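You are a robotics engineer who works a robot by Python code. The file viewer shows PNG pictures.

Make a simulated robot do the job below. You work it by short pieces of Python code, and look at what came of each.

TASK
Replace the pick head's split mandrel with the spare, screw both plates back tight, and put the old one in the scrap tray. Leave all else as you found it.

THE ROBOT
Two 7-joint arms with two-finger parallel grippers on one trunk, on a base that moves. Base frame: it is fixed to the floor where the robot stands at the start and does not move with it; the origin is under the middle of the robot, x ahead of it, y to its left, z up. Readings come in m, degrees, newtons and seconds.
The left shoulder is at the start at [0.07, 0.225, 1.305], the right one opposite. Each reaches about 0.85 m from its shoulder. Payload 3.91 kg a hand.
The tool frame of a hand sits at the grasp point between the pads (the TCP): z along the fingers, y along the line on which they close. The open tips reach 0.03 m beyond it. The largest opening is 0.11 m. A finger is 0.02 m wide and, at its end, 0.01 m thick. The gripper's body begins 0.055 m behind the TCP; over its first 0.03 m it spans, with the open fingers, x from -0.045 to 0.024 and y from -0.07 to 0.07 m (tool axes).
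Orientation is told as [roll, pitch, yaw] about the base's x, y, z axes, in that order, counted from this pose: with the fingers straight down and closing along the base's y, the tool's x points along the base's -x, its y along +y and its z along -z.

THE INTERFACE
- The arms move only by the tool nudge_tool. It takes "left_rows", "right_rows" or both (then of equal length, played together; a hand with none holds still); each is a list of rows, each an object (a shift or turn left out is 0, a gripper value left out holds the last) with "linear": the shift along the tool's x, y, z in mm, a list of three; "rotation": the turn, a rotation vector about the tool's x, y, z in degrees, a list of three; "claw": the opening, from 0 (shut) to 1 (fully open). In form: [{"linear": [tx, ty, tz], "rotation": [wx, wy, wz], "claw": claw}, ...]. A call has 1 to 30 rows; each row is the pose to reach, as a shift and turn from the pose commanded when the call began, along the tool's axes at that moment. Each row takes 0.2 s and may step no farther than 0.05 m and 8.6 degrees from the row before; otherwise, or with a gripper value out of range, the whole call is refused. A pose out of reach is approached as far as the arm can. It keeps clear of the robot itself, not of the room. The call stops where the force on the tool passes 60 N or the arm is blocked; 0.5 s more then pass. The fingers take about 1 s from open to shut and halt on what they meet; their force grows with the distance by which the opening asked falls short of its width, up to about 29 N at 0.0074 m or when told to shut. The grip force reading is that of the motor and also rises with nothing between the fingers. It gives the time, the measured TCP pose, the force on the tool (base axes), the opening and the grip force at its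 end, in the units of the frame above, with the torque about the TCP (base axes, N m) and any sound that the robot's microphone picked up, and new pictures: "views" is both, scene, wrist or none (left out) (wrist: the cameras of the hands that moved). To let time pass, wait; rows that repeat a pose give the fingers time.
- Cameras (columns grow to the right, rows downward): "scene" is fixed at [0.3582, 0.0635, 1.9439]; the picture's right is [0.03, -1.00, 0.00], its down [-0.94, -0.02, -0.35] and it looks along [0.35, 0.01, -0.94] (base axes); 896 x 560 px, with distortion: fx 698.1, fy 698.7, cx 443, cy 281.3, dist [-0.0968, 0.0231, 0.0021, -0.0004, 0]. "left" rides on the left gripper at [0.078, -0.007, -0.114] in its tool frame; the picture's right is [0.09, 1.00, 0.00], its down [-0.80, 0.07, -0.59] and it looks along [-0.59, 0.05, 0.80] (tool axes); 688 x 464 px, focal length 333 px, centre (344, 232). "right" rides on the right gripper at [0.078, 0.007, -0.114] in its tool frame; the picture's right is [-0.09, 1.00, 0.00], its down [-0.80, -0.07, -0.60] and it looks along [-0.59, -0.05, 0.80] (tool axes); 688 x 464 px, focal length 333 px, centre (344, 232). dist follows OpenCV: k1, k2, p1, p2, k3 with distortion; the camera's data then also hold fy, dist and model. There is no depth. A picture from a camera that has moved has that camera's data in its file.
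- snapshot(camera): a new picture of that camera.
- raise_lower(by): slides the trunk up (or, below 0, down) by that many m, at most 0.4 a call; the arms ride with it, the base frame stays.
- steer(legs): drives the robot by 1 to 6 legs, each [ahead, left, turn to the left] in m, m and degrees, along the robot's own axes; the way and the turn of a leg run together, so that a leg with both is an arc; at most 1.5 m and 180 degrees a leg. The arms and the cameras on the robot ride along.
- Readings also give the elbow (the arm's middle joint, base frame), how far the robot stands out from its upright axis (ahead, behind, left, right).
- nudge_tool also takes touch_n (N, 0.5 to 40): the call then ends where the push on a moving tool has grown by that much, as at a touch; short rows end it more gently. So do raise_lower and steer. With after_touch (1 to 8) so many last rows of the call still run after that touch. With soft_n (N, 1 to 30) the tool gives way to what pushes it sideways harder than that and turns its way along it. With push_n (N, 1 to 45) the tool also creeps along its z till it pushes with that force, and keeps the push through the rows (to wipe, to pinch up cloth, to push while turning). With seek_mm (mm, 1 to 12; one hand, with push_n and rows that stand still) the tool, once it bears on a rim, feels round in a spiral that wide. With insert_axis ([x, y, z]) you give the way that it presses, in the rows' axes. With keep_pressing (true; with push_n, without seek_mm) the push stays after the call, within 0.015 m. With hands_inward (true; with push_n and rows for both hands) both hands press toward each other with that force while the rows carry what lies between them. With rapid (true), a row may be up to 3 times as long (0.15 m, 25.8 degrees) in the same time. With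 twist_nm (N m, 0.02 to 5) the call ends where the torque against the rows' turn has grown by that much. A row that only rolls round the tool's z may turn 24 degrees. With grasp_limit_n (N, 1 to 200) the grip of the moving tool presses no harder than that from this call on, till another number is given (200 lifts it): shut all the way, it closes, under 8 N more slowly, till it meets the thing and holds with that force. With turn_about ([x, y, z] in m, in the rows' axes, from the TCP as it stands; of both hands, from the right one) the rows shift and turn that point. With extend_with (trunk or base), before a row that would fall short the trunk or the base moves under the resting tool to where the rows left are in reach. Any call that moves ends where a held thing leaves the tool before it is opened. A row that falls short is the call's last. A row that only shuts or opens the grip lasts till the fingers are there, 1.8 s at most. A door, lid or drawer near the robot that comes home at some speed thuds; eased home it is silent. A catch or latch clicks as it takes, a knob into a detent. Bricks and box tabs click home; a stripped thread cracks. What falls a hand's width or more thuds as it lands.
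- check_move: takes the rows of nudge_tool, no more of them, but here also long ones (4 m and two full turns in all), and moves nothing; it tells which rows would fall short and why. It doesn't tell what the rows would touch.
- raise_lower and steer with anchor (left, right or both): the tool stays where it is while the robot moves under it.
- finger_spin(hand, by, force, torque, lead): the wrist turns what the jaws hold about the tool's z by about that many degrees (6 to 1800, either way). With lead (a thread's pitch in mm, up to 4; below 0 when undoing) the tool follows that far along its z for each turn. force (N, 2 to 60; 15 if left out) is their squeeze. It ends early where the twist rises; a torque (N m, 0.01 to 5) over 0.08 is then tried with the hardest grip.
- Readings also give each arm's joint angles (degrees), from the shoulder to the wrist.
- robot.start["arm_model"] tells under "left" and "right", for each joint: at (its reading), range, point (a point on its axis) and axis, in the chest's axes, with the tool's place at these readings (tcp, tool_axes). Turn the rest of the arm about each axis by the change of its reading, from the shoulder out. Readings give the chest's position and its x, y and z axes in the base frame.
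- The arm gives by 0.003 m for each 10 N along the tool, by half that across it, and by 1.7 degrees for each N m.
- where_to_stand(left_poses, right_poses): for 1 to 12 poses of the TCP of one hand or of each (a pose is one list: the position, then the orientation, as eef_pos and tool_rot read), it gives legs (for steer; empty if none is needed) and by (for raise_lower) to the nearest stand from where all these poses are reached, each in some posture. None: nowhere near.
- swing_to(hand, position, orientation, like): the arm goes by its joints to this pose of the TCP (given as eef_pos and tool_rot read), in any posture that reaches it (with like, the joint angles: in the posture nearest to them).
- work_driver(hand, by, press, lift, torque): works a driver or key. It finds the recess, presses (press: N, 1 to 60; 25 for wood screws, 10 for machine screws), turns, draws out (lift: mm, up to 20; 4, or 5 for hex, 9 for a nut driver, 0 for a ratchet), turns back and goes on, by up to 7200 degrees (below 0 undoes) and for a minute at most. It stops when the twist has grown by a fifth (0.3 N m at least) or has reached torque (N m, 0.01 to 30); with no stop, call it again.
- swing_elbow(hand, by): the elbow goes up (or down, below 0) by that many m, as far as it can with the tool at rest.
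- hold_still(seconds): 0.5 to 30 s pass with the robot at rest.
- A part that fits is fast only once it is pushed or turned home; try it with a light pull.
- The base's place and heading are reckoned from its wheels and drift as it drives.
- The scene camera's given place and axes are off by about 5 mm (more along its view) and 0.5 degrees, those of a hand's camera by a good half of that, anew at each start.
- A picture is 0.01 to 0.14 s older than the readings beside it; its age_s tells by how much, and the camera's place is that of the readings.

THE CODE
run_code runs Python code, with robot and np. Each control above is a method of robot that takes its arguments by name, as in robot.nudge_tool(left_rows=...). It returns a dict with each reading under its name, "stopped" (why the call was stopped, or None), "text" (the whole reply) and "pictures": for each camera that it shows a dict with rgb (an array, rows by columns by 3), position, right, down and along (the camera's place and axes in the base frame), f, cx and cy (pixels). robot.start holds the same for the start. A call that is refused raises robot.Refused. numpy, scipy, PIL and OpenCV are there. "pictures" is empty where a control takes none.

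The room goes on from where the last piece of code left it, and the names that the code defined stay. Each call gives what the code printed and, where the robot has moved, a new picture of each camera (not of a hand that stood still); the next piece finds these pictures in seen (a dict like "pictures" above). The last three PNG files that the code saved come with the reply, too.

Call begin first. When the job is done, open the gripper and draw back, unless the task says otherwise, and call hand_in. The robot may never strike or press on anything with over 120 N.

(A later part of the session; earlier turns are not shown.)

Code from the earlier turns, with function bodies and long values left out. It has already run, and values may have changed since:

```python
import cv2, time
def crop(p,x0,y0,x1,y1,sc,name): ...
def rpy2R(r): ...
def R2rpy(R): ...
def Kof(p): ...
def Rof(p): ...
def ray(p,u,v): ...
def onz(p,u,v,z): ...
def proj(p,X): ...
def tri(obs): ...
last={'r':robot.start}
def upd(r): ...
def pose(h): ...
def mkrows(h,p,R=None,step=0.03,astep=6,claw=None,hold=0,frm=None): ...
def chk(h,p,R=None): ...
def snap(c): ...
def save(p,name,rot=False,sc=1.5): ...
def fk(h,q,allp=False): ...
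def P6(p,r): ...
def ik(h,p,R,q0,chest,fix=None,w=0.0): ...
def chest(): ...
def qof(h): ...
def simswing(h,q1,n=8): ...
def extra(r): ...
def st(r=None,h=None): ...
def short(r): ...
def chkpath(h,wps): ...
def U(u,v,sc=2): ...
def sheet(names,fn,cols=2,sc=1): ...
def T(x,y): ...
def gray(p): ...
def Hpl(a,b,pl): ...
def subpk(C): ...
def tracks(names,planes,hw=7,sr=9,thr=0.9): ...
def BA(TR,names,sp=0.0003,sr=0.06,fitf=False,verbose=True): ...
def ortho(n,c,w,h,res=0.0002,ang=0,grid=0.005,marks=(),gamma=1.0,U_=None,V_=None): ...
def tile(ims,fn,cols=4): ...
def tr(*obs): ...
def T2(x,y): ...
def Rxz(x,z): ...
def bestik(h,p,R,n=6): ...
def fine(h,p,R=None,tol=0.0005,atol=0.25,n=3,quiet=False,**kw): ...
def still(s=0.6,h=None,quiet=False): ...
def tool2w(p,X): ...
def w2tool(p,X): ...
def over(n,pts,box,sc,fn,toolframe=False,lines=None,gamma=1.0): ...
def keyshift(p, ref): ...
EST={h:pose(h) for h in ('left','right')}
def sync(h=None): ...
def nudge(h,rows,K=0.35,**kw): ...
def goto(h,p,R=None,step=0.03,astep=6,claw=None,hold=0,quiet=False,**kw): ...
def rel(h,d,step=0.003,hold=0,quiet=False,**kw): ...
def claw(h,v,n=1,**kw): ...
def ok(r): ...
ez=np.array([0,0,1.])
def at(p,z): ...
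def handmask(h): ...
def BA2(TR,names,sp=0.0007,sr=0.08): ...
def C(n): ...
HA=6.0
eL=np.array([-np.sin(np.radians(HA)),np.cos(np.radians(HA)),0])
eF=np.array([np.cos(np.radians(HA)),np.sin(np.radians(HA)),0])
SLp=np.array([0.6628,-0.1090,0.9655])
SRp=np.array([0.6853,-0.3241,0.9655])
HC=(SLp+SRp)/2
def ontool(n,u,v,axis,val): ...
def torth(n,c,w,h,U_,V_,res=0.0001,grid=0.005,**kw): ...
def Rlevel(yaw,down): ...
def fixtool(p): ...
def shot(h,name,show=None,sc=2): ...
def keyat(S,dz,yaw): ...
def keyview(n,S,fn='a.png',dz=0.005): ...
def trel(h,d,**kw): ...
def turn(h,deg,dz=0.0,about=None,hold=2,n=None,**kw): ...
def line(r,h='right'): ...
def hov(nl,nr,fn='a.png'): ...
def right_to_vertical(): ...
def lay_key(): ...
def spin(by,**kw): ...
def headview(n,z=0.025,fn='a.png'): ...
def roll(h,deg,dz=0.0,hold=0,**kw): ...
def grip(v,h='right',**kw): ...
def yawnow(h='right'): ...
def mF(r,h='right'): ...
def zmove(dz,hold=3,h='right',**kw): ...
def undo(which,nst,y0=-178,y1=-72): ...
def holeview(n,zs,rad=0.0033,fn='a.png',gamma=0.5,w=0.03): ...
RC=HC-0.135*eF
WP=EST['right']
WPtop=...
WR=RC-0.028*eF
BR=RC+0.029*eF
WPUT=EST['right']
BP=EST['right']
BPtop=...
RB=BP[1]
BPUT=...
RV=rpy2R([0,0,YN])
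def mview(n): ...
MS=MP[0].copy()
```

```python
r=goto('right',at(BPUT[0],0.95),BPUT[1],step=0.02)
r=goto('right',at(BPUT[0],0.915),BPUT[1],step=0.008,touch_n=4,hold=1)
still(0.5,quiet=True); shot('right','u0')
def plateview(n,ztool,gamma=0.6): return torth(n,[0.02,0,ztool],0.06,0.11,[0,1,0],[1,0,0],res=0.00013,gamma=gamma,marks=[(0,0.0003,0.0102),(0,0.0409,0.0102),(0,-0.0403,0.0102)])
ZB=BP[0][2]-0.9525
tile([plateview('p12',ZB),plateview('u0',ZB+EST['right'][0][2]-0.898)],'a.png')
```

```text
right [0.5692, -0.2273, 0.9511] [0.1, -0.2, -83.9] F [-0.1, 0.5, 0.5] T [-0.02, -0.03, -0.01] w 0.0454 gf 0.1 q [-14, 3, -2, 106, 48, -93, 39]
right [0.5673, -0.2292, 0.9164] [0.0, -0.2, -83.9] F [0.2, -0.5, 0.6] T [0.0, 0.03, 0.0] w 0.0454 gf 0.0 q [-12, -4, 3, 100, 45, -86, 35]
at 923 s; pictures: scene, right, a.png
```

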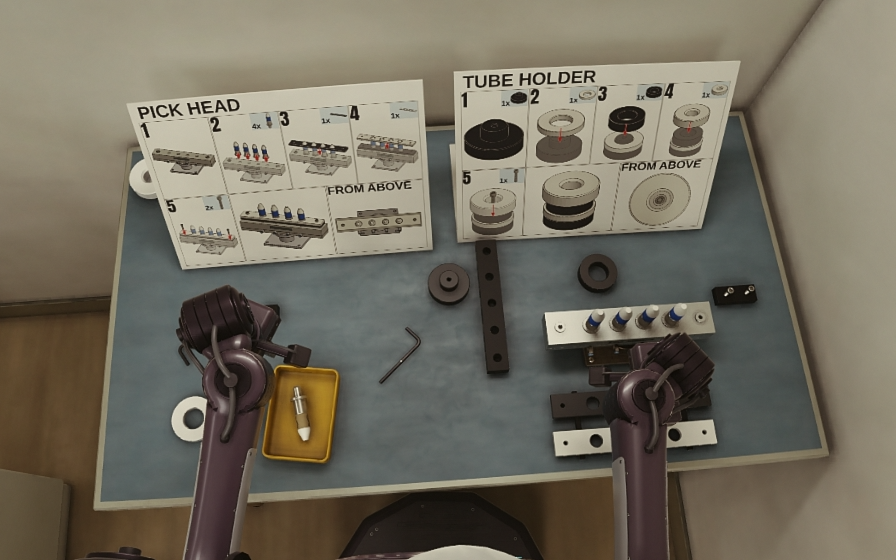

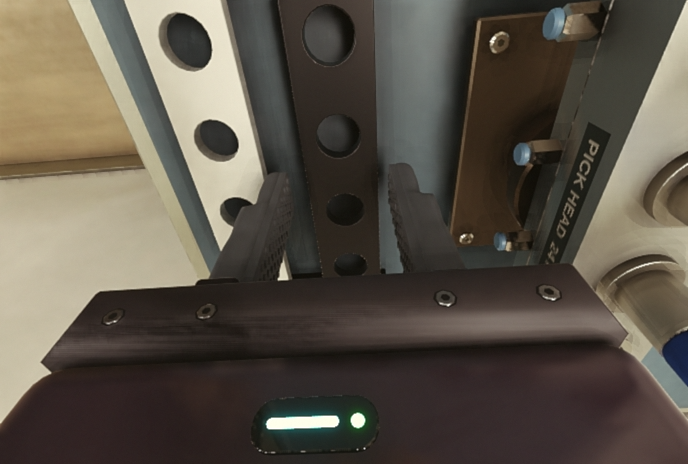

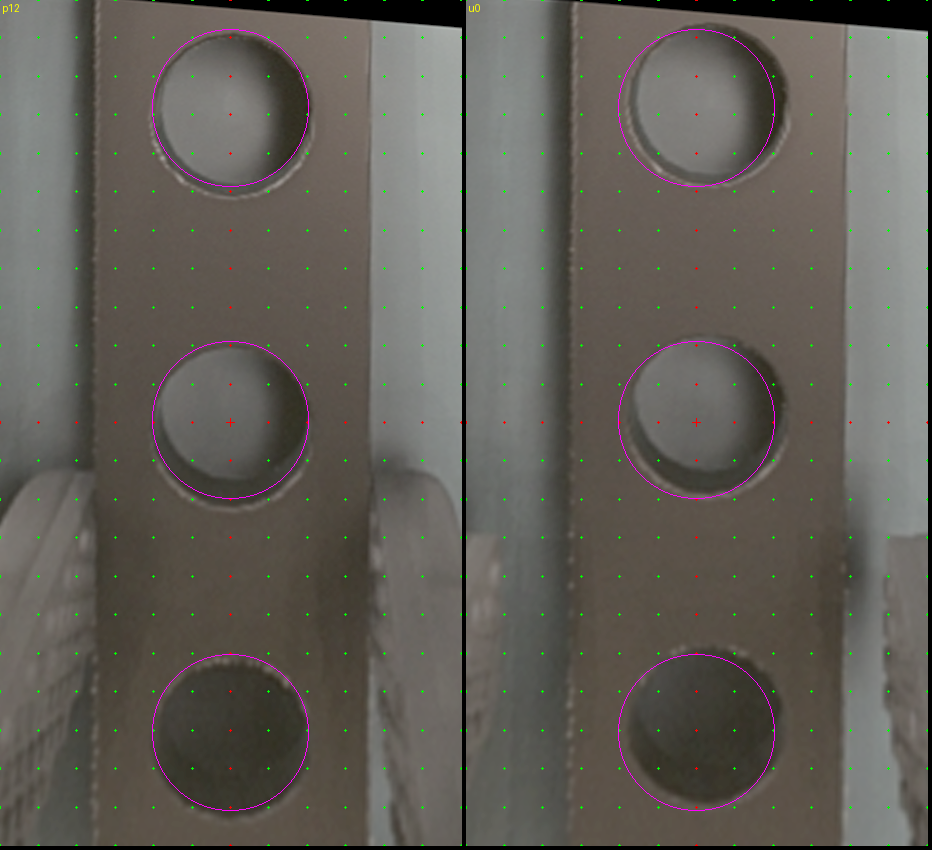

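```python
trel('right',[0.001,0.0013,0],quiet=True)
r=goto('right',at(EST['right'][0],0.898),step=0.004,touch_n=4,hold=1)
r=claw('right',0.0,2); still(0.5,quiet=True); shot('right','u1')
r=rel('right',[0,0,0.02],step=0.003)
r=goto('right',at(BR,1.047),RB,step=0.012)
if ok(r): r=goto('right',BPtop[0],BPtop[1],step=0.01,hold=1)
still(0.6,'right'); shot('right','u2')
tile([plateview('p11',ZB),plateview('u2',ZB)],'a.png')
```

```text
right [0.5702, -0.2282, 0.8977] [0.0, -0.2, -83.9] F [-0.3, -0.2, 0.1] T [-0.01, 0.01, 0.01] w 0.0454 gf 0.2 q [-11, -7, 6, 96, 43, -82, 34]
right [0.5699, -0.2292, 0.8983] [0.0, -0.1, -83.9] F [0.1, -0.6, 1.2] T [0.15, -0.06, 0.0] w 0.0353 gf 28.6 q [-11, -6, 6, 96, 43, -82, 34]
right [0.5707, -0.23, 0.9165] [-0.1, -0.1, -83.8] F [-0.5, 0.3, -1.7] T [-0.01, -0.03, 0.01] w 0.0353 gf 29.1 q [-12, -3, 3, 100, 46, -86, 35]
right [0.5671, -0.23, 1.0472] [-0.1, -0.1, -83.8] F [0.2, -0.1, -1.2] T [-0.02, 0.04, 0.0] w 0.0353 gf 29.2 q [-12, 19, -9, 120, 49, -112, 50]
right [0.6755, -0.2168, 1.0487] [-0.3, -0.1, -84.4] F [-0.1, 0.9, -0.9] T [-0.02, -0.03, 0.01] w 0.0353 gf 29.2 q [8, 14, -11, 100, 44, -112, 52]
right [0.6751, -0.217, 1.0487] [-0.3, -0.1, -84.4] F [-0.1, 0.6, -1.9] T [0.01, -0.01, 0.01] w 0.0353 gf 29.4 q [8, 14, -11, 100, 44, -112, 52]
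at 934 s; pictures: scene, right, a.png
```

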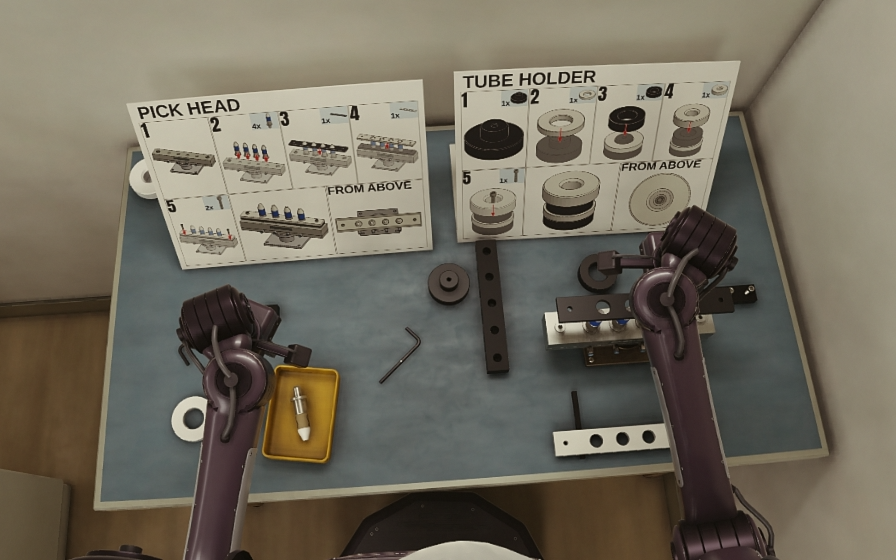

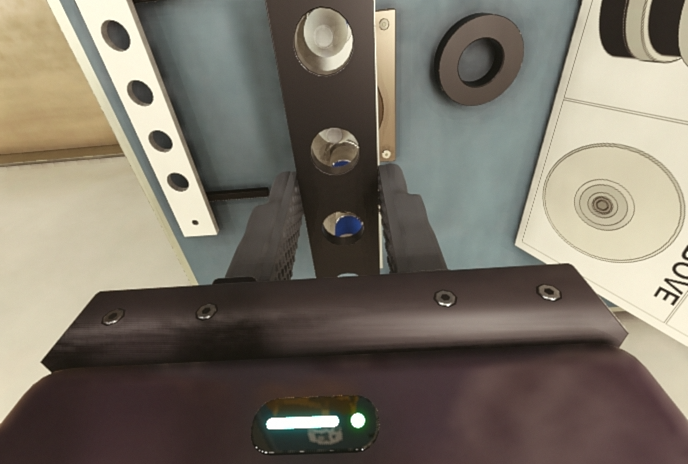

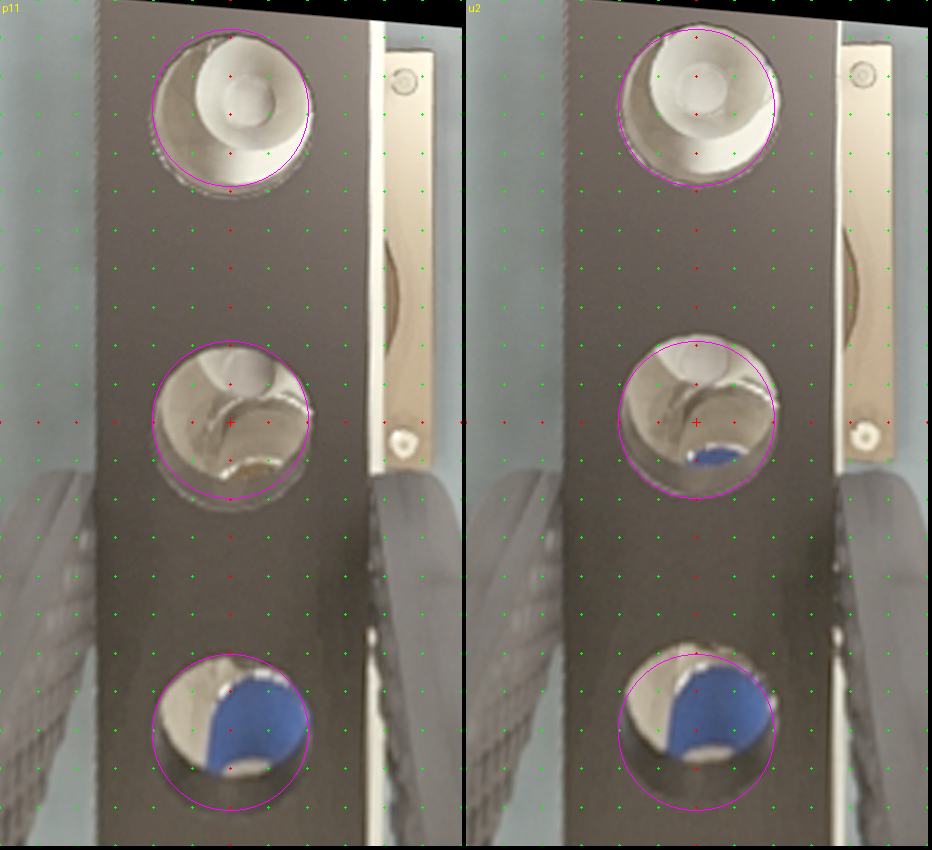

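```python
r=nudge('right',[{'linear':[0.4,-1.3,0],'rotation':[0,0,-0.4]}]*2); st(r,'right')
r=goto('right',at(EST['right'][0],1.022),step=0.003,touch_n=4)
still(0.5,quiet=True); shot('right','u3')
tile([plateview('p10',ZB),plateview('u3',ZB)],'a.png')
```

```text
right [0.6739, -0.2164, 1.0493] [-0.5, -0.1, -84.0] F [-0.3, -0.2, -1.7] T [-0.01, 0.0, -0.02] w 0.0353 gf 28.2 q [8, 14, -11, 100, 44, -112, 52]
right [0.6734, -0.2149, 1.0202] [-0.4, -0.2, -83.9] F [0.2, -0.7, -1.8] T [0.0, -0.04, 0.0] w 0.0353 gf 28.5 q [7, 11, -10, 97, 44, -107, 50]
at 938 s; pictures: scene, right, a.png
```

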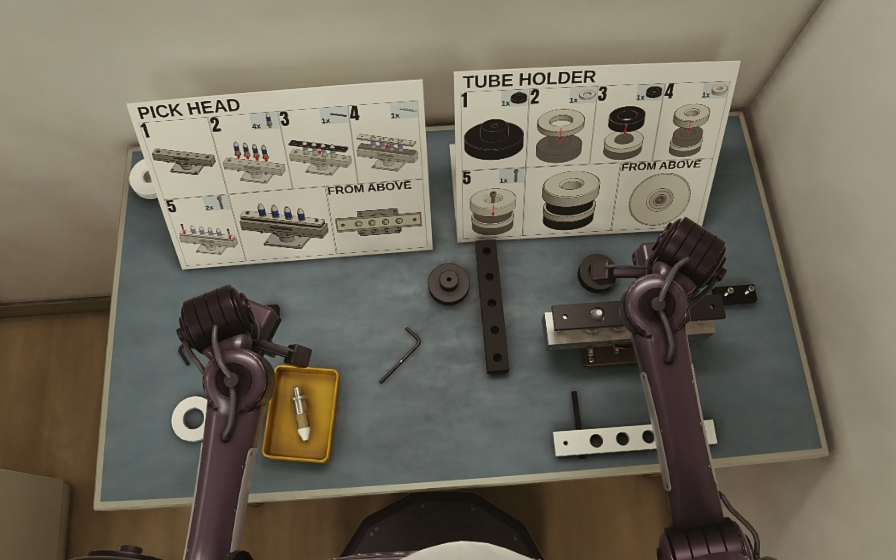

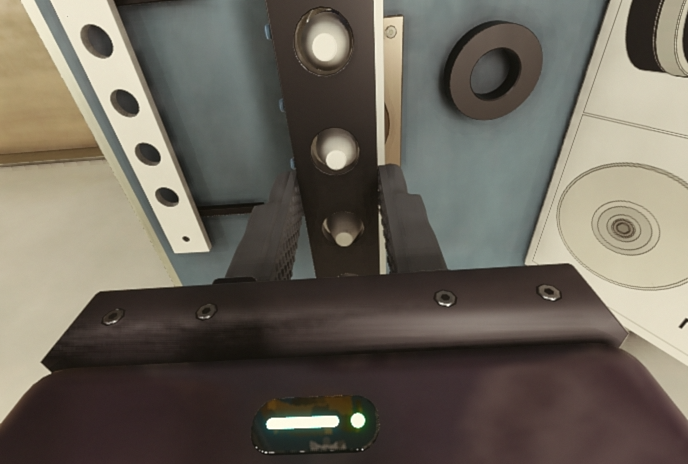

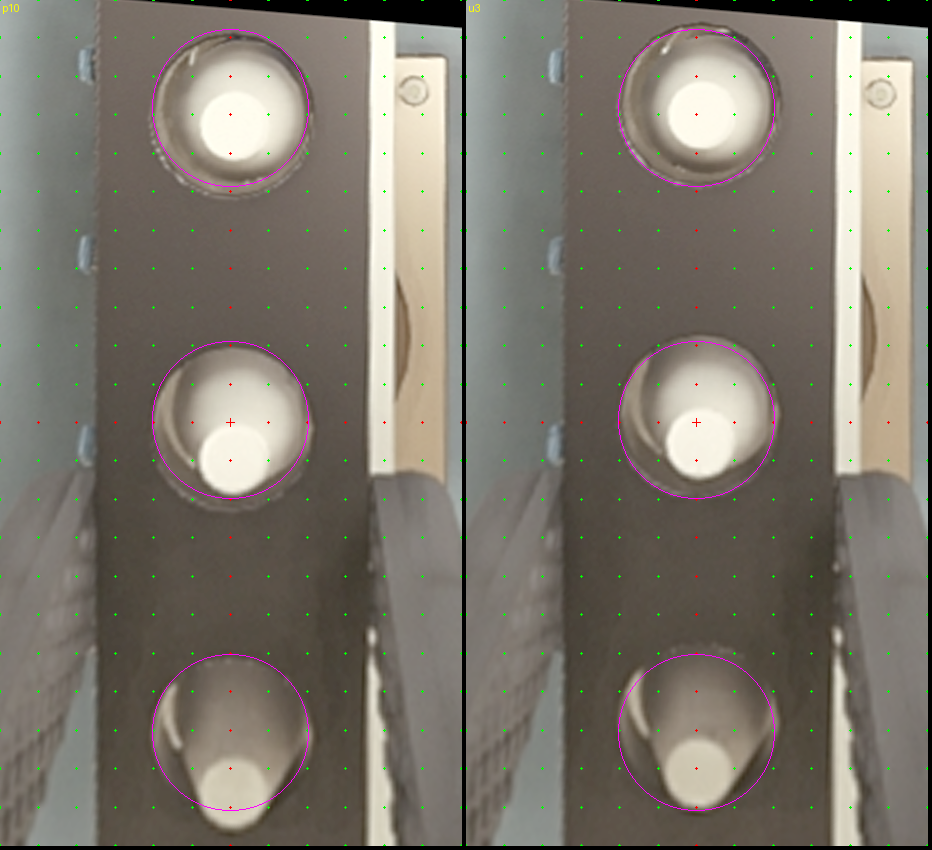

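```python
trel('right',[0,0.0003,0],quiet=True)
r=goto('right',at(EST['right'][0],0.982),step=0.0015,touch_n=5)
if ok(r): r=rel('right',[0,0,-0.012],step=0.0006,touch_n=5)
still(0.8,'right'); print(mF(last['r'])); shot('right','u4')
tile([plateview('p8',ZB),plateview('u4',ZB)],'a.png')
```

```text
right [0.6736, -0.2158, 0.981] [-0.5, -0.2, -83.9] F [0.3, -2.8, -1.5] T [-0.09, 0.01, 0.0] w 0.0353 gf 28.9 q [6, 6, -7, 92, 44, -100, 46]
right [0.675, -0.2147, 0.9732] [-0.3, -0.1, -83.8] F [0.4, -0.4, -0.1] T [-0.07, 0.01, 0.02] w 0.0353 gf 29.1 q [6, 5, -6, 90, 44, -98, 46]
  >> stopped in row 18 (right hand): the force on the tool changed by as much as was asked; the commanded pose now lies on the row's line, as far along as the tool got
right [0.6749, -0.2147, 0.9732] [-0.3, -0.1, -83.8] F [-1.2, -0.8, -1.5] T [-0.04, -0.01, -0.03] w 0.0353 gf 28.5 q [6, 5, -6, 90, 44, -98, 46]
[ 0.19 -1.42 -0.61]
at 949 s; pictures: scene, right, a.png
```

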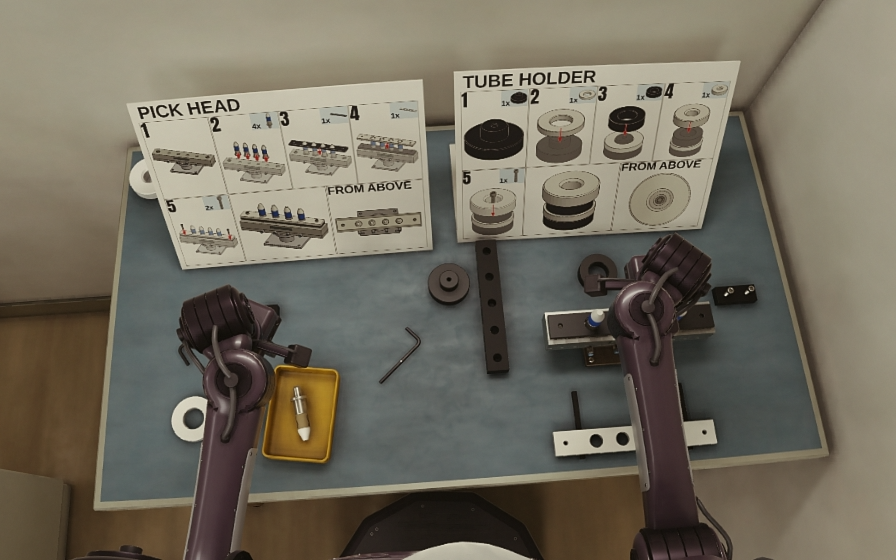

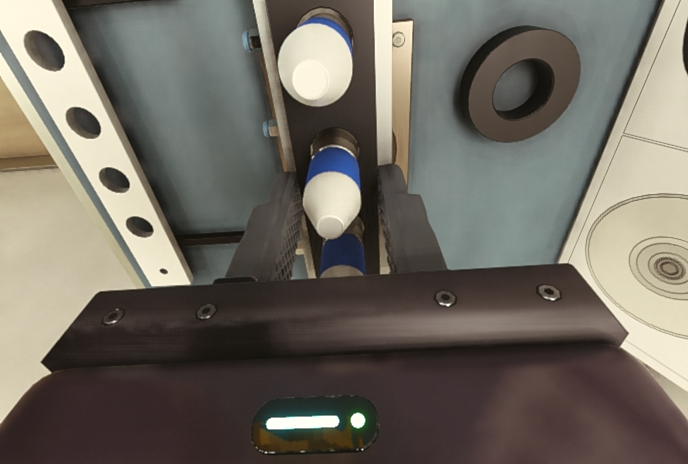

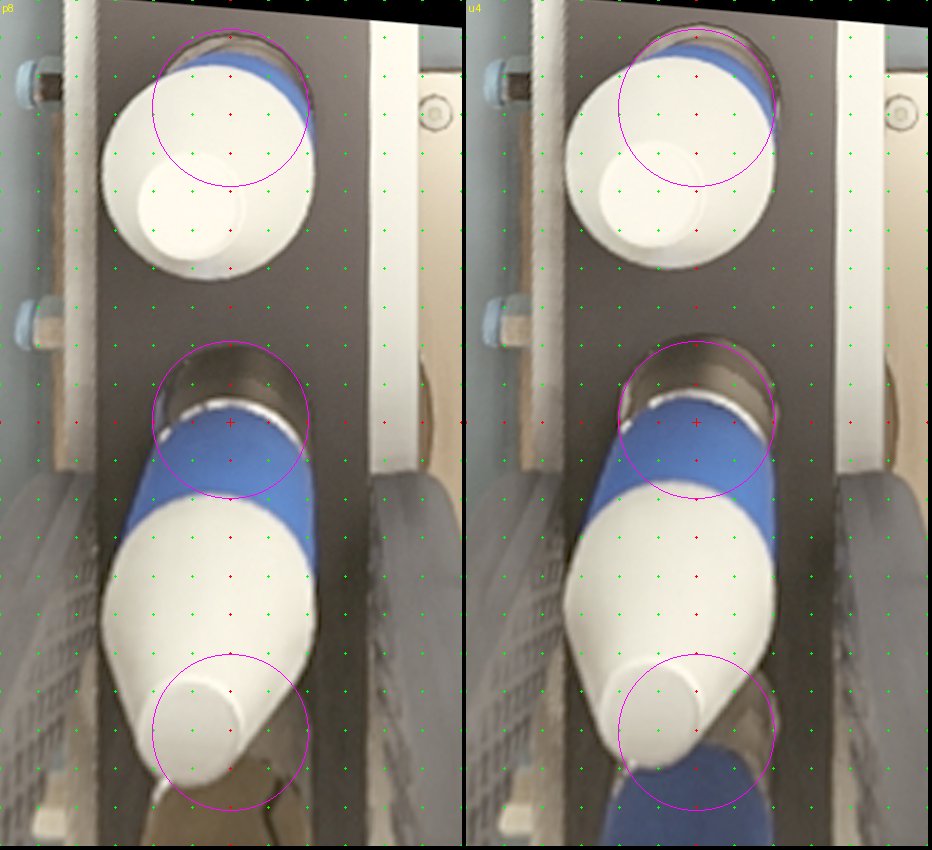

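```python
rel('right',[0,-0.0006,0.0002],hold=3); print(mF(last['r']))
claw('right',0.41)
goto('right',at(EST['right'][0],1.05),step=0.008)
def look_holes(tag,ztop):
    ims=[]
    for S,nm in ((SLp,'L'),(SRp,'R')):
        # camera straight above the hole: it sits 76 mm along tool x and 9 mm along tool y
        p=S-RV@np.array([0.066,0.009,0]); r=goto('right',at(p,1.045),RV,claw=0.7,quiet=True)
        r=goto('right',at(p,0.985),RV,step=0.01,touch_n=5,quiet=True); still(0.5,quiet=True); shot('right',tag+nm)
        ims.append(ortho(tag+nm,at(S,ztop),0.02,0.02,0.00004,ang=HA,gamma=0.55,grid=0.002))
        goto('right',at(p,1.045),RV,step=0.02,quiet=True)
    tile(ims,'a.png')
look_holes('v0',0.9525)
```

```text
right [0.6731, -0.2156, 0.9746] [-0.2, -0.2, -83.8] F [1.3, -0.8, -0.4] T [-0.04, -0.01, 0.01] w 0.0353 gf 29.0 q [6, 5, -6, 91, 44, -98, 46]
[ 0.38 -0.48 -1.06]
right [0.6732, -0.2157, 0.9748] [-0.3, -0.2, -84.0] F [0.2, 0.3, 0.0] T [0.0, -0.03, -0.01] w 0.0445 gf 0.0 q [6, 5, -6, 91, 44, -98, 46]
right [0.6737, -0.2153, 1.0493] [-0.3, -0.2, -84.0] F [0.3, 0.0, -0.6] T [0.03, 0.0, -0.03] w 0.0445 gf 0.1 q [8, 14, -11, 101, 44, -112, 52]
at 966 s; pictures: scene, right, a.png
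```

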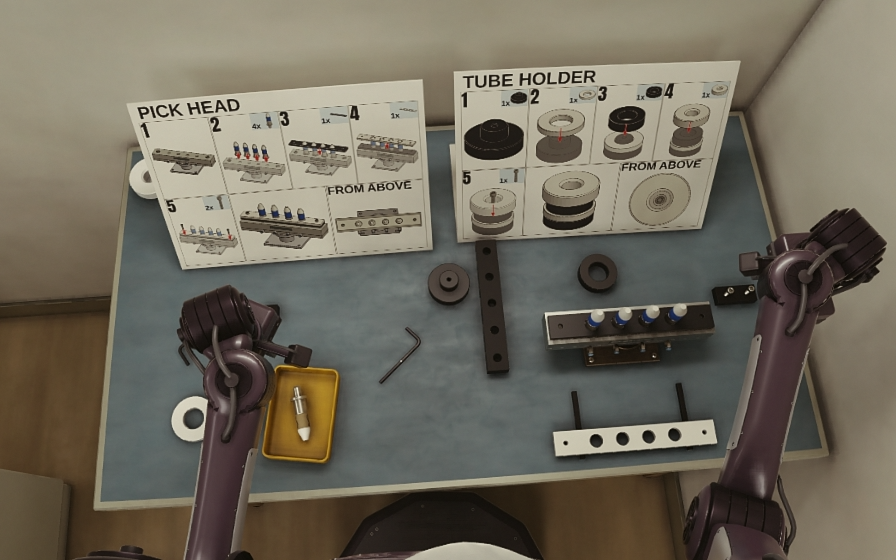

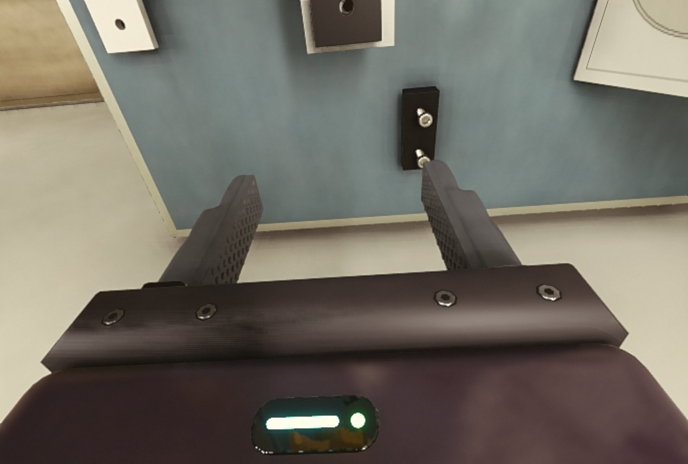

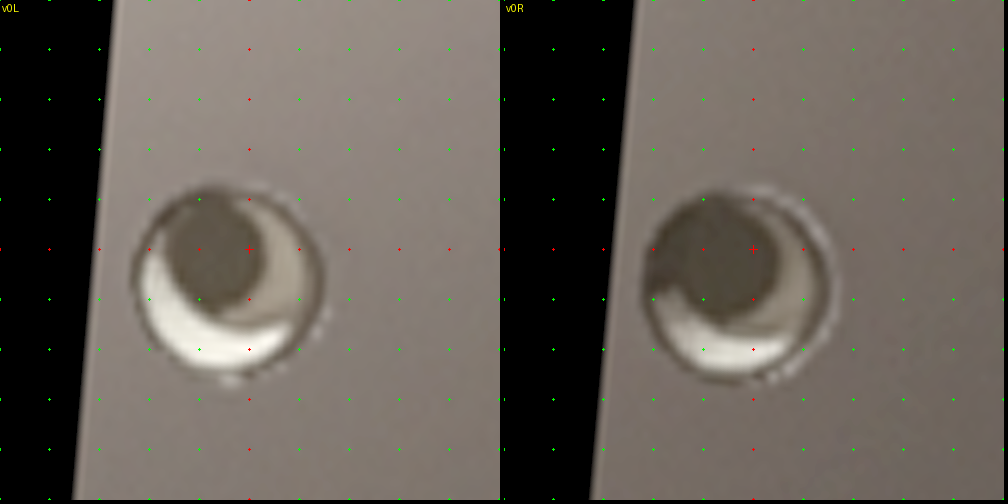

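```python
def edges(n,zt,x0,x1,ys,w=0.0025):
    """sub-pixel y (tool) of straight edges near ys, on the plane zt (tool), averaged over x0..x1"""
    im=np.asarray(torth(n,[(x0+x1)/2,0,zt],0.07,x1-x0,[0,1,0],[1,0,0],res=0.00005,grid=0)).astype(float)[14:].mean(2).mean(0)
    y=(np.arange(len(im))-(len(im)-1)/2)*0.00005; g=np.abs(np.gradient(cv2.GaussianBlur(im[None],(0,0),3)[0])); out=[]
    for y0 in ys:
        m=np.abs(y-y0)<w; out.append(y[m][np.argmax(g[m])]*1000)
    return np.array(out)
def centre_err(n,ztcp,ztop,segs=((0.034,0.048),(0.07,0.074))):
    res=[]
    for x0,x1 in segs:
        b=edges(n,ztcp-0.942,x0,x1,[-0.025,0.025]); p=edges(n,ztcp-ztop,x0,x1,[-0.018,0.018])
        res.append((np.round(b,2),np.round(p,2),round(b.mean()-p.mean(),2)))
    return res
for n,z in (('p7',0.995),('p8',0.9739),('u4',0.9735)): print(n,centre_err(n,z,0.9525,((0.034,0.048),)))
PB=at(BP[0],0.9745)+0.0003*eF
goto('right',at(HC,1.05),RV,claw=0.4); goto('right',at(PB,0.99),RV,step=0.01,touch_n=4); goto('right',at(PB,0.976),RV,step=0.003,touch_n=4,hold=1)
still(0.5,quiet=True); shot('right','u5'); print(centre_err('u5',0.976,0.9525,((0.034,0.048),)))
```

```text
p7 [(array([-26.02,  23.18]), array([-19.02,  16.42]), np.float64(-0.12))]
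p8 [(array([-24.02,  25.42]), array([-17.58,  18.08]), np.float64(0.45))]
u4 [(array([-23.68,  25.38]), array([-17.28,  18.13]), np.float64(0.42))]
right [0.6733, -0.215, 1.0509] [-0.2, -0.1, -84.0] F [0.0, -0.4, -0.3] T [-0.02, 0.0, 0.02] w 0.0435 gf 0.1 q [8, 14, -12, 101, 44, -112, 52]
right [0.673, -0.215, 0.9899] [-0.2, 0.0, -84.0] F [-0.1, -0.1, -0.3] T [0.01, -0.02, -0.04] w 0.0435 gf 0.0 q [6, 7, -8, 93, 45, -101, 47]
right [0.6749, -0.2146, 0.9758] [-0.1, 0.0, -84.0] F [0.5, 0.0, 0.7] T [-0.05, -0.02, -0.01] w 0.0435 gf 0.1 q [6, 5, -6, 91, 44, -98, 46]
[(array([-24.62,  24.48]), array([-18.92,  16.53]), np.float64(1.12))]
at 972 s; pictures: scene, right
```

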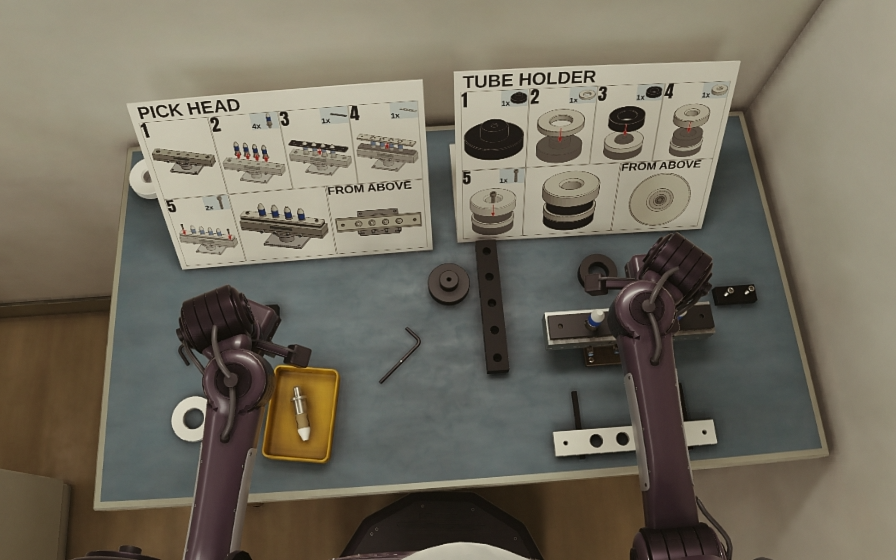

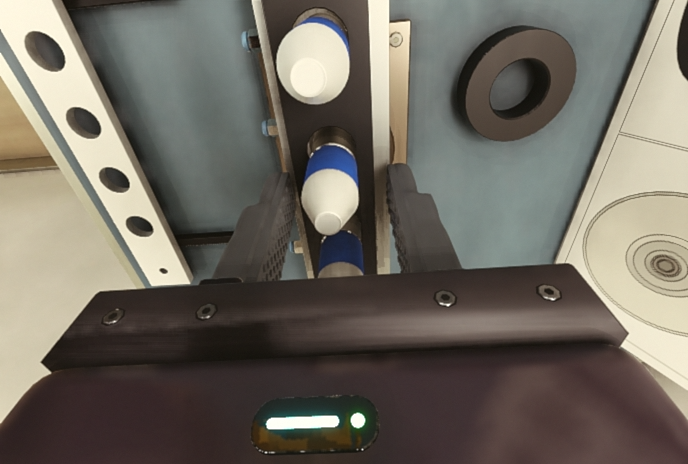

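```python
trel('right',[0,-0.0003,0],quiet=True)
r=claw('right',0.0,2)
for i in range(3):
    still(0.5,quiet=True); shot('right','u6'); e=centre_err('u6',0.976,0.9525,((0.034,0.048),)); print(e,mF(last['r']))
    if abs(e[0][2]+0.1)<0.25: break
    trel('right',[0,(e[0][2]+0.1)/1000,0],quiet=True,hold=1)
claw('right',0.4); still(0.5,quiet=True); shot('right','u7'); print(centre_err('u7',0.976,0.9525,((0.034,0.048),)))
goto('right',at(EST['right'][0],1.05),step=0.008)
look_holes('v1',0.9525)
```

```text
right [0.6747, -0.2144, 0.9756] [0.1, -0.1, -83.9] F [0.1, 0.5, 0.4] T [-0.08, 0.01, 0.03] w 0.0357 gf 28.6 q [6, 5, -6, 91, 44, -98, 46]
[(array([-24.78,  24.42]), array([-17.38,  18.18]), np.float64(-0.58))] [-0.15  0.   -0.54]
[(array([-24.78,  24.42]), array([-17.38,  18.18]), np.float64(-0.58))] [-0.03 -0.24 -0.33]
[(array([-23.83,  25.32]), array([-17.38,  18.23]), np.float64(0.32))] [ 0.44 -0.17  0.14]
right [0.6745, -0.2151, 0.9767] [0.1, -0.1, -84.0] F [-0.3, 0.3, -0.4] T [-0.03, 0.01, -0.01] w 0.0436 gf 0.1 q [6, 5, -6, 91, 44, -98, 46]
[(array([-24.08,  25.28]), array([-17.42,  18.23]), np.float64(0.2))]
right [0.6747, -0.2162, 1.0505] [0.1, -0.1, -84.0] F [0.0, 0.9, 0.3] T [0.01, 0.04, -0.01] w 0.0436 gf 0.1 q [8, 14, -11, 101, 44, -112, 52]
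at 992 s; pictures: scene, right, a.png
```

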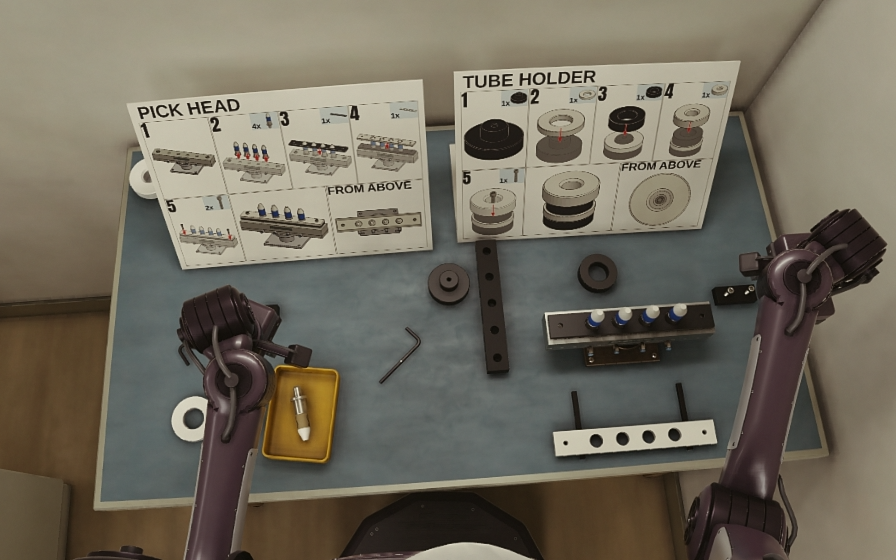

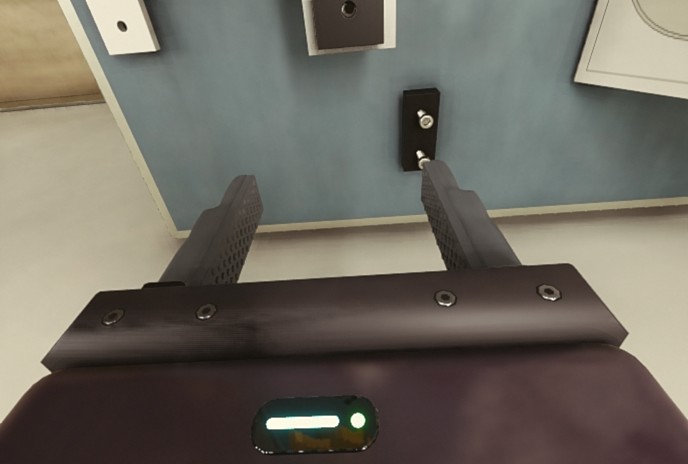

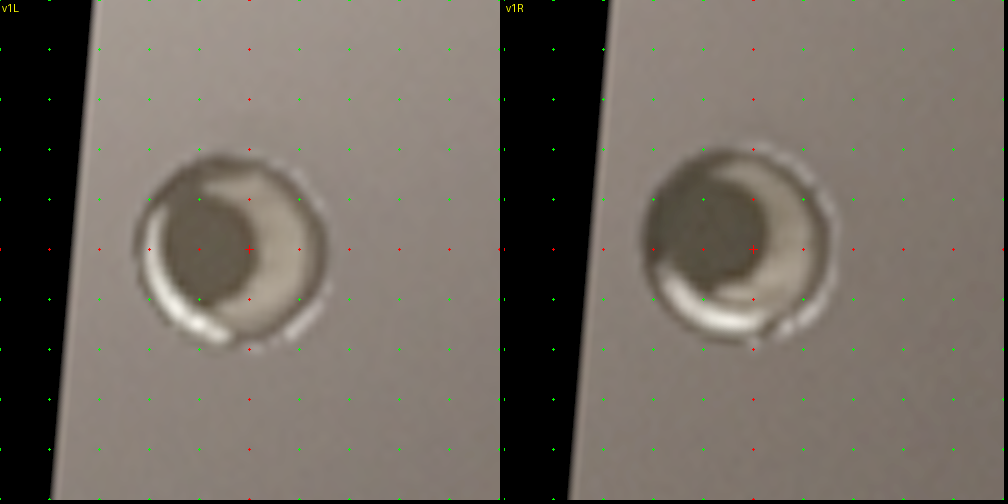

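```python
goto('right',at(SRp-0.06*eF,1.05),RV,claw=0.43)
goto('right',at(WPUT[0],1.0),WPUT[1],step=0.025)
r=goto('right',at(WPUT[0],0.92),WPUT[1],step=0.012,touch_n=4,hold=1)
still(0.5,quiet=True); shot('right','w0')
ZW=WP[0][2]-0.960
tile([plateview('p5',ZW,1),plateview('w0',ZW+EST['right'][0][2]-0.9015,1)],'a.png')
```

```text
right [0.6248, -0.3294, 1.0499] [-0.1, 0.1, -84.0] F [0.4, 0.4, -0.1] T [0.0, -0.01, 0.0] w 0.0477 gf 0.3 q [0, 15, 8, 105, 44, -112, 34]
right [0.5114, -0.2342, 0.9994] [0.3, 0.1, -83.9] F [0.9, 0.4, 0.7] T [0.0, 0.01, 0.0] w 0.0477 gf 0.0 q [-25, 9, -3, 122, 50, -99, 41]
right [0.5121, -0.231, 0.9206] [0.3, 0.2, -83.9] F [-1.0, -0.3, -1.0] T [0.01, 0.01, -0.03] w 0.0477 gf 0.0 q [-22, -8, 6, 109, 46, -83, 30]
at 1000 s; pictures: scene, right, a.png
```

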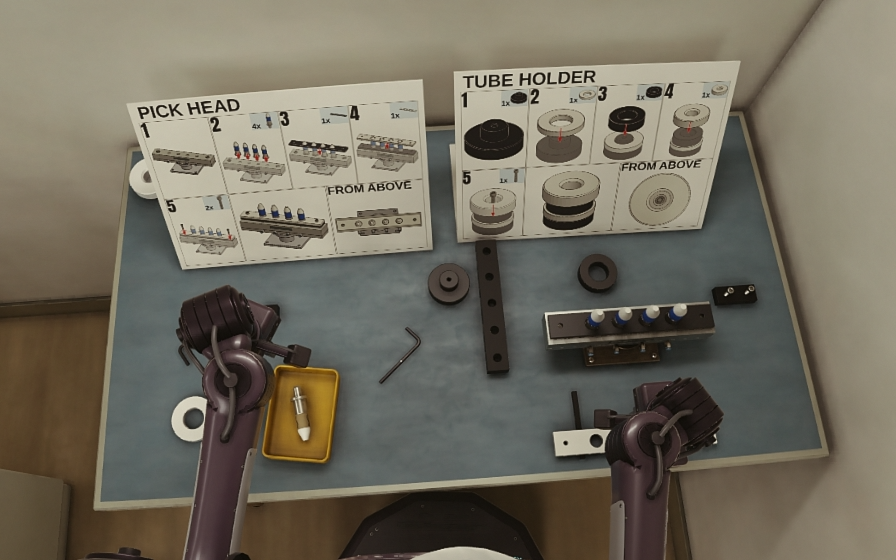

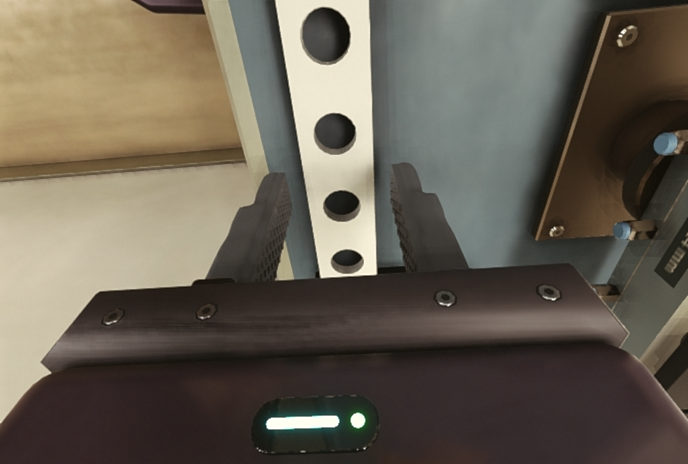

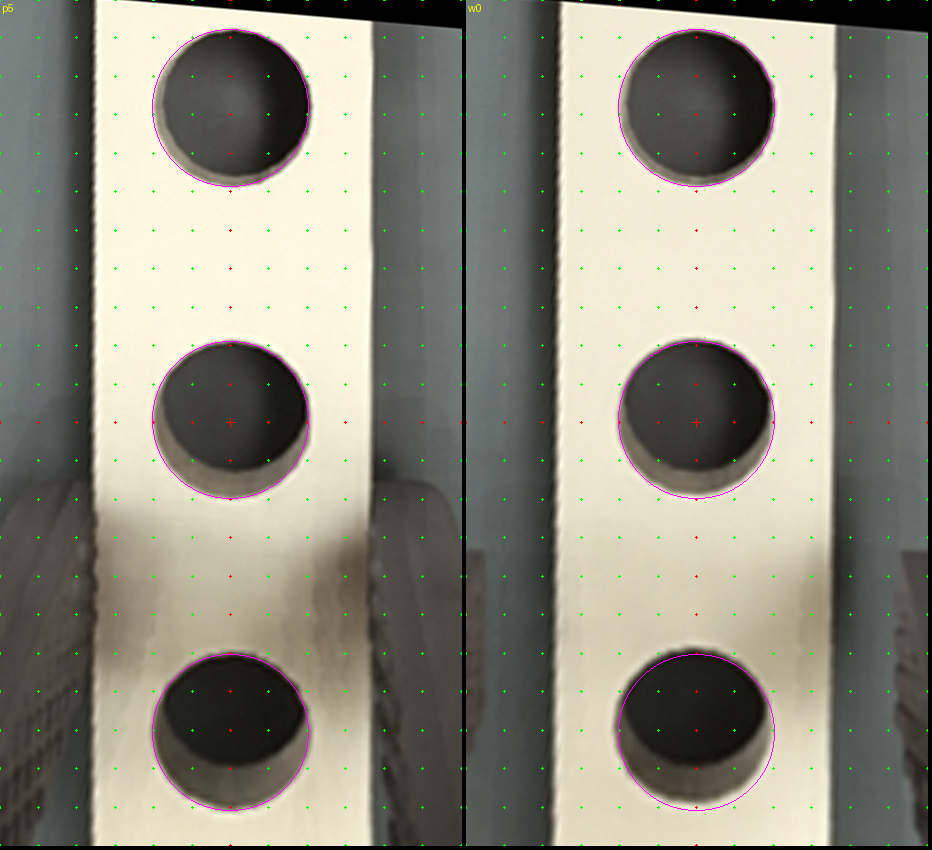

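```python
trel('right',[0.0002,-0.0005,0],quiet=True)
r=goto('right',at(EST['right'][0],0.9015),step=0.004,touch_n=4,hold=1)
r=claw('right',0.0,2); still(0.5,quiet=True); shot('right','w1')
r=rel('right',[0,0,0.02],step=0.003)
r=goto('right',at(WR,0.99),RV,step=0.012)
if ok(r): r=goto('right',at(RC+0.05*eF,1.053),RV,step=0.012)
if ok(r): r=goto('right',WPtop[0],WPtop[1],step=0.01,hold=1)
if ok(r): r=goto('right',at(WP[0],1.026),WPtop[1],step=0.003,touch_n=3,hold=1)
still(0.6,'right'); shot('right','w2')
tile([plateview('p3',ZW,1.6),plateview('w2',ZW,1.6)],'a.png')
```

```text
right [0.5109, -0.232, 0.9011] [0.3, 0.1, -84.0] F [0.2, 0.0, 0.4] T [0.04, -0.04, 0.03] w 0.0477 gf 0.0 q [-23, -10, 10, 107, 29, -80, 42]
right [0.5123, -0.2328, 0.9009] [0.3, 0.0, -83.9] F [-0.2, -0.6, -0.2] T [0.02, 0.0, 0.05] w 0.0348 gf 28.8 q [-23, -9, 10, 107, 30, -81, 42]
right [0.5137, -0.2312, 0.9212] [0.3, 0.0, -83.9] F [0.3, -0.1, -1.2] T [0.02, 0.03, 0.01] w 0.0348 gf 28.5 q [-24, -7, 7, 110, 31, -84, 43]
right [0.5121, -0.2351, 0.9892] [-0.1, 0.0, -84.0] F [-0.4, -0.9, -0.2] T [-0.03, 0.0, 0.04] w 0.0348 gf 28.9 q [-26, 3, 2, 122, 34, -97, 50]
right [0.5891, -0.2259, 1.0537] [-0.1, 0.0, -84.0] F [-0.4, 0.5, -0.5] T [0.0, -0.02, -0.01] w 0.0348 gf 28.8 q [-10, 11, -2, 119, 31, -111, 59]
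right [0.6757, -0.2173, 1.0513] [-0.1, 0.0, -84.0] F [-0.3, -0.2, -0.6] T [-0.01, -0.02, 0.01] w 0.0348 gf 29.2 q [6, 9, -5, 102, 29, -110, 60]
right [0.6751, -0.2159, 1.0271] [-0.1, 0.1, -84.0] F [-0.1, 0.2, -0.4] T [0.01, 0.0, 0.03] w 0.0348 gf 28.9 q [5, 8, -4, 100, 29, -106, 59]
right [0.6752, -0.2159, 1.0273] [-0.1, 0.0, -84.0] F [0.7, -0.3, -0.6] T [0.0, 0.0, -0.01] w 0.0348 gf 28.8 q [5, 8, -4, 100, 29, -106, 59]
at 1014 s; pictures: scene, right, a.png
```

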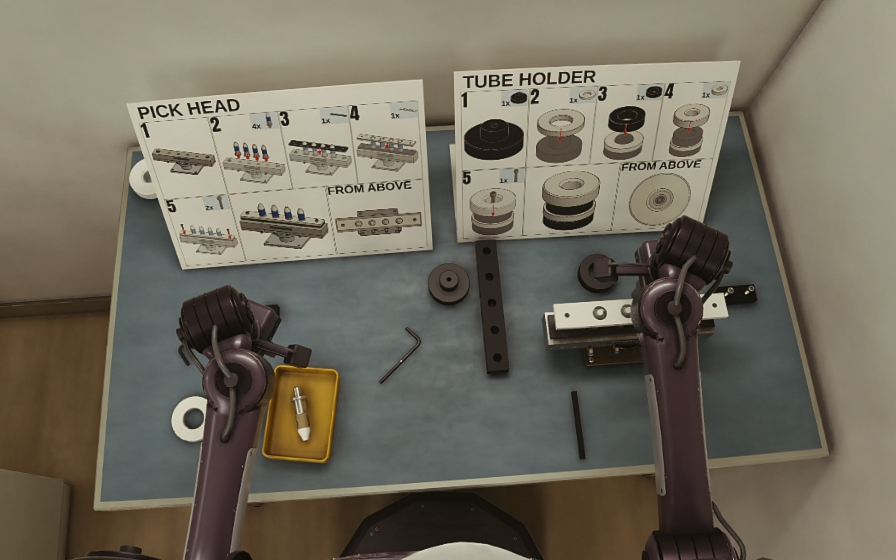

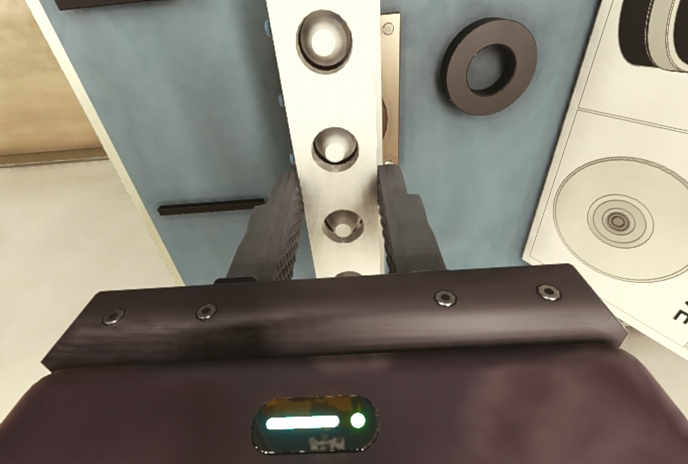

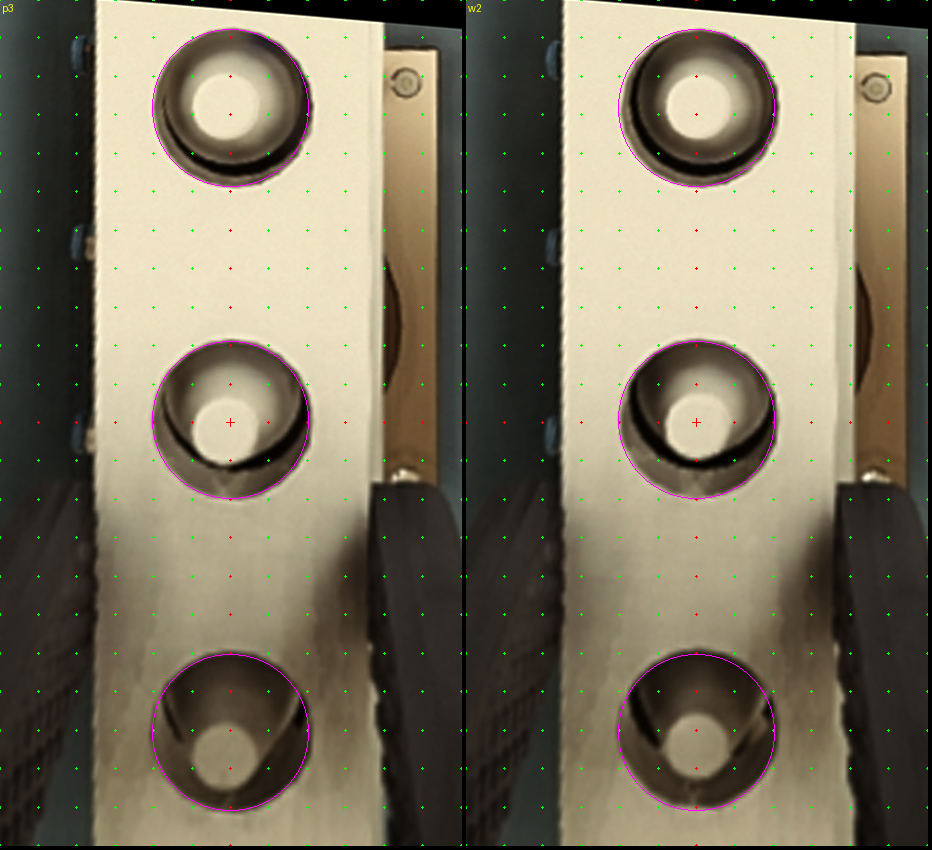

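```python
r=goto('right',at(EST['right'][0],0.992),step=0.0015,touch_n=5)
if ok(r): r=rel('right',[0,0,-0.012],step=0.0006,touch_n=4)
still(0.8,'right'); print(mF(last['r'])); shot('right','w3')
print(centre_err('p1',0.984,0.960,((0.034,0.048),)),centre_err('p0',1.0,0.960,((0.034,0.048),)),centre_err('w3',0.984,0.960,((0.034,0.048),)))
tile([plateview('p1',ZW,1.6),plateview('w3',ZW,1.6)],'a.png')
```

```text
right [0.6748, -0.2167, 0.9932] [-0.1, 0.1, -84.0] F [-0.6, -0.5, -0.9] T [0.04, 0.01, 0.0] w 0.0348 gf 28.9 q [4, 5, -2, 95, 29, -100, 58]
right [0.6742, -0.2159, 0.9858] [-0.1, 0.0, -84.0] F [-0.5, 0.5, -0.2] T [0.0, -0.04, -0.01] w 0.0348 gf 29.4 q [4, 4, -2, 94, 29, -99, 57]
  >> stopped in row 16 (right hand): the force on the tool changed by as much as was asked; the commanded pose now lies on the row's line, as far along as the tool got
right [0.6742, -0.2158, 0.9858] [-0.1, 0.0, -84.0] F [0.3, 0.1, 0.0] T [-0.01, 0.04, -0.02] w 0.0348 gf 29.0 q [4, 4, -2, 94, 29, -99, 57]
[-0.16  0.12 -0.44]
[(array([-24.52,  24.58]), array([-17.62,  18.18]), np.float64(-0.25))] [(array([-23.42,  26.02]), array([-16.98,  18.98]), np.float64(0.3))] [(array([-24.78,  24.02]), array([-17.48,  18.13]), np.float64(-0.7))]
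at 1024 s; pictures: scene, right, a.png
```

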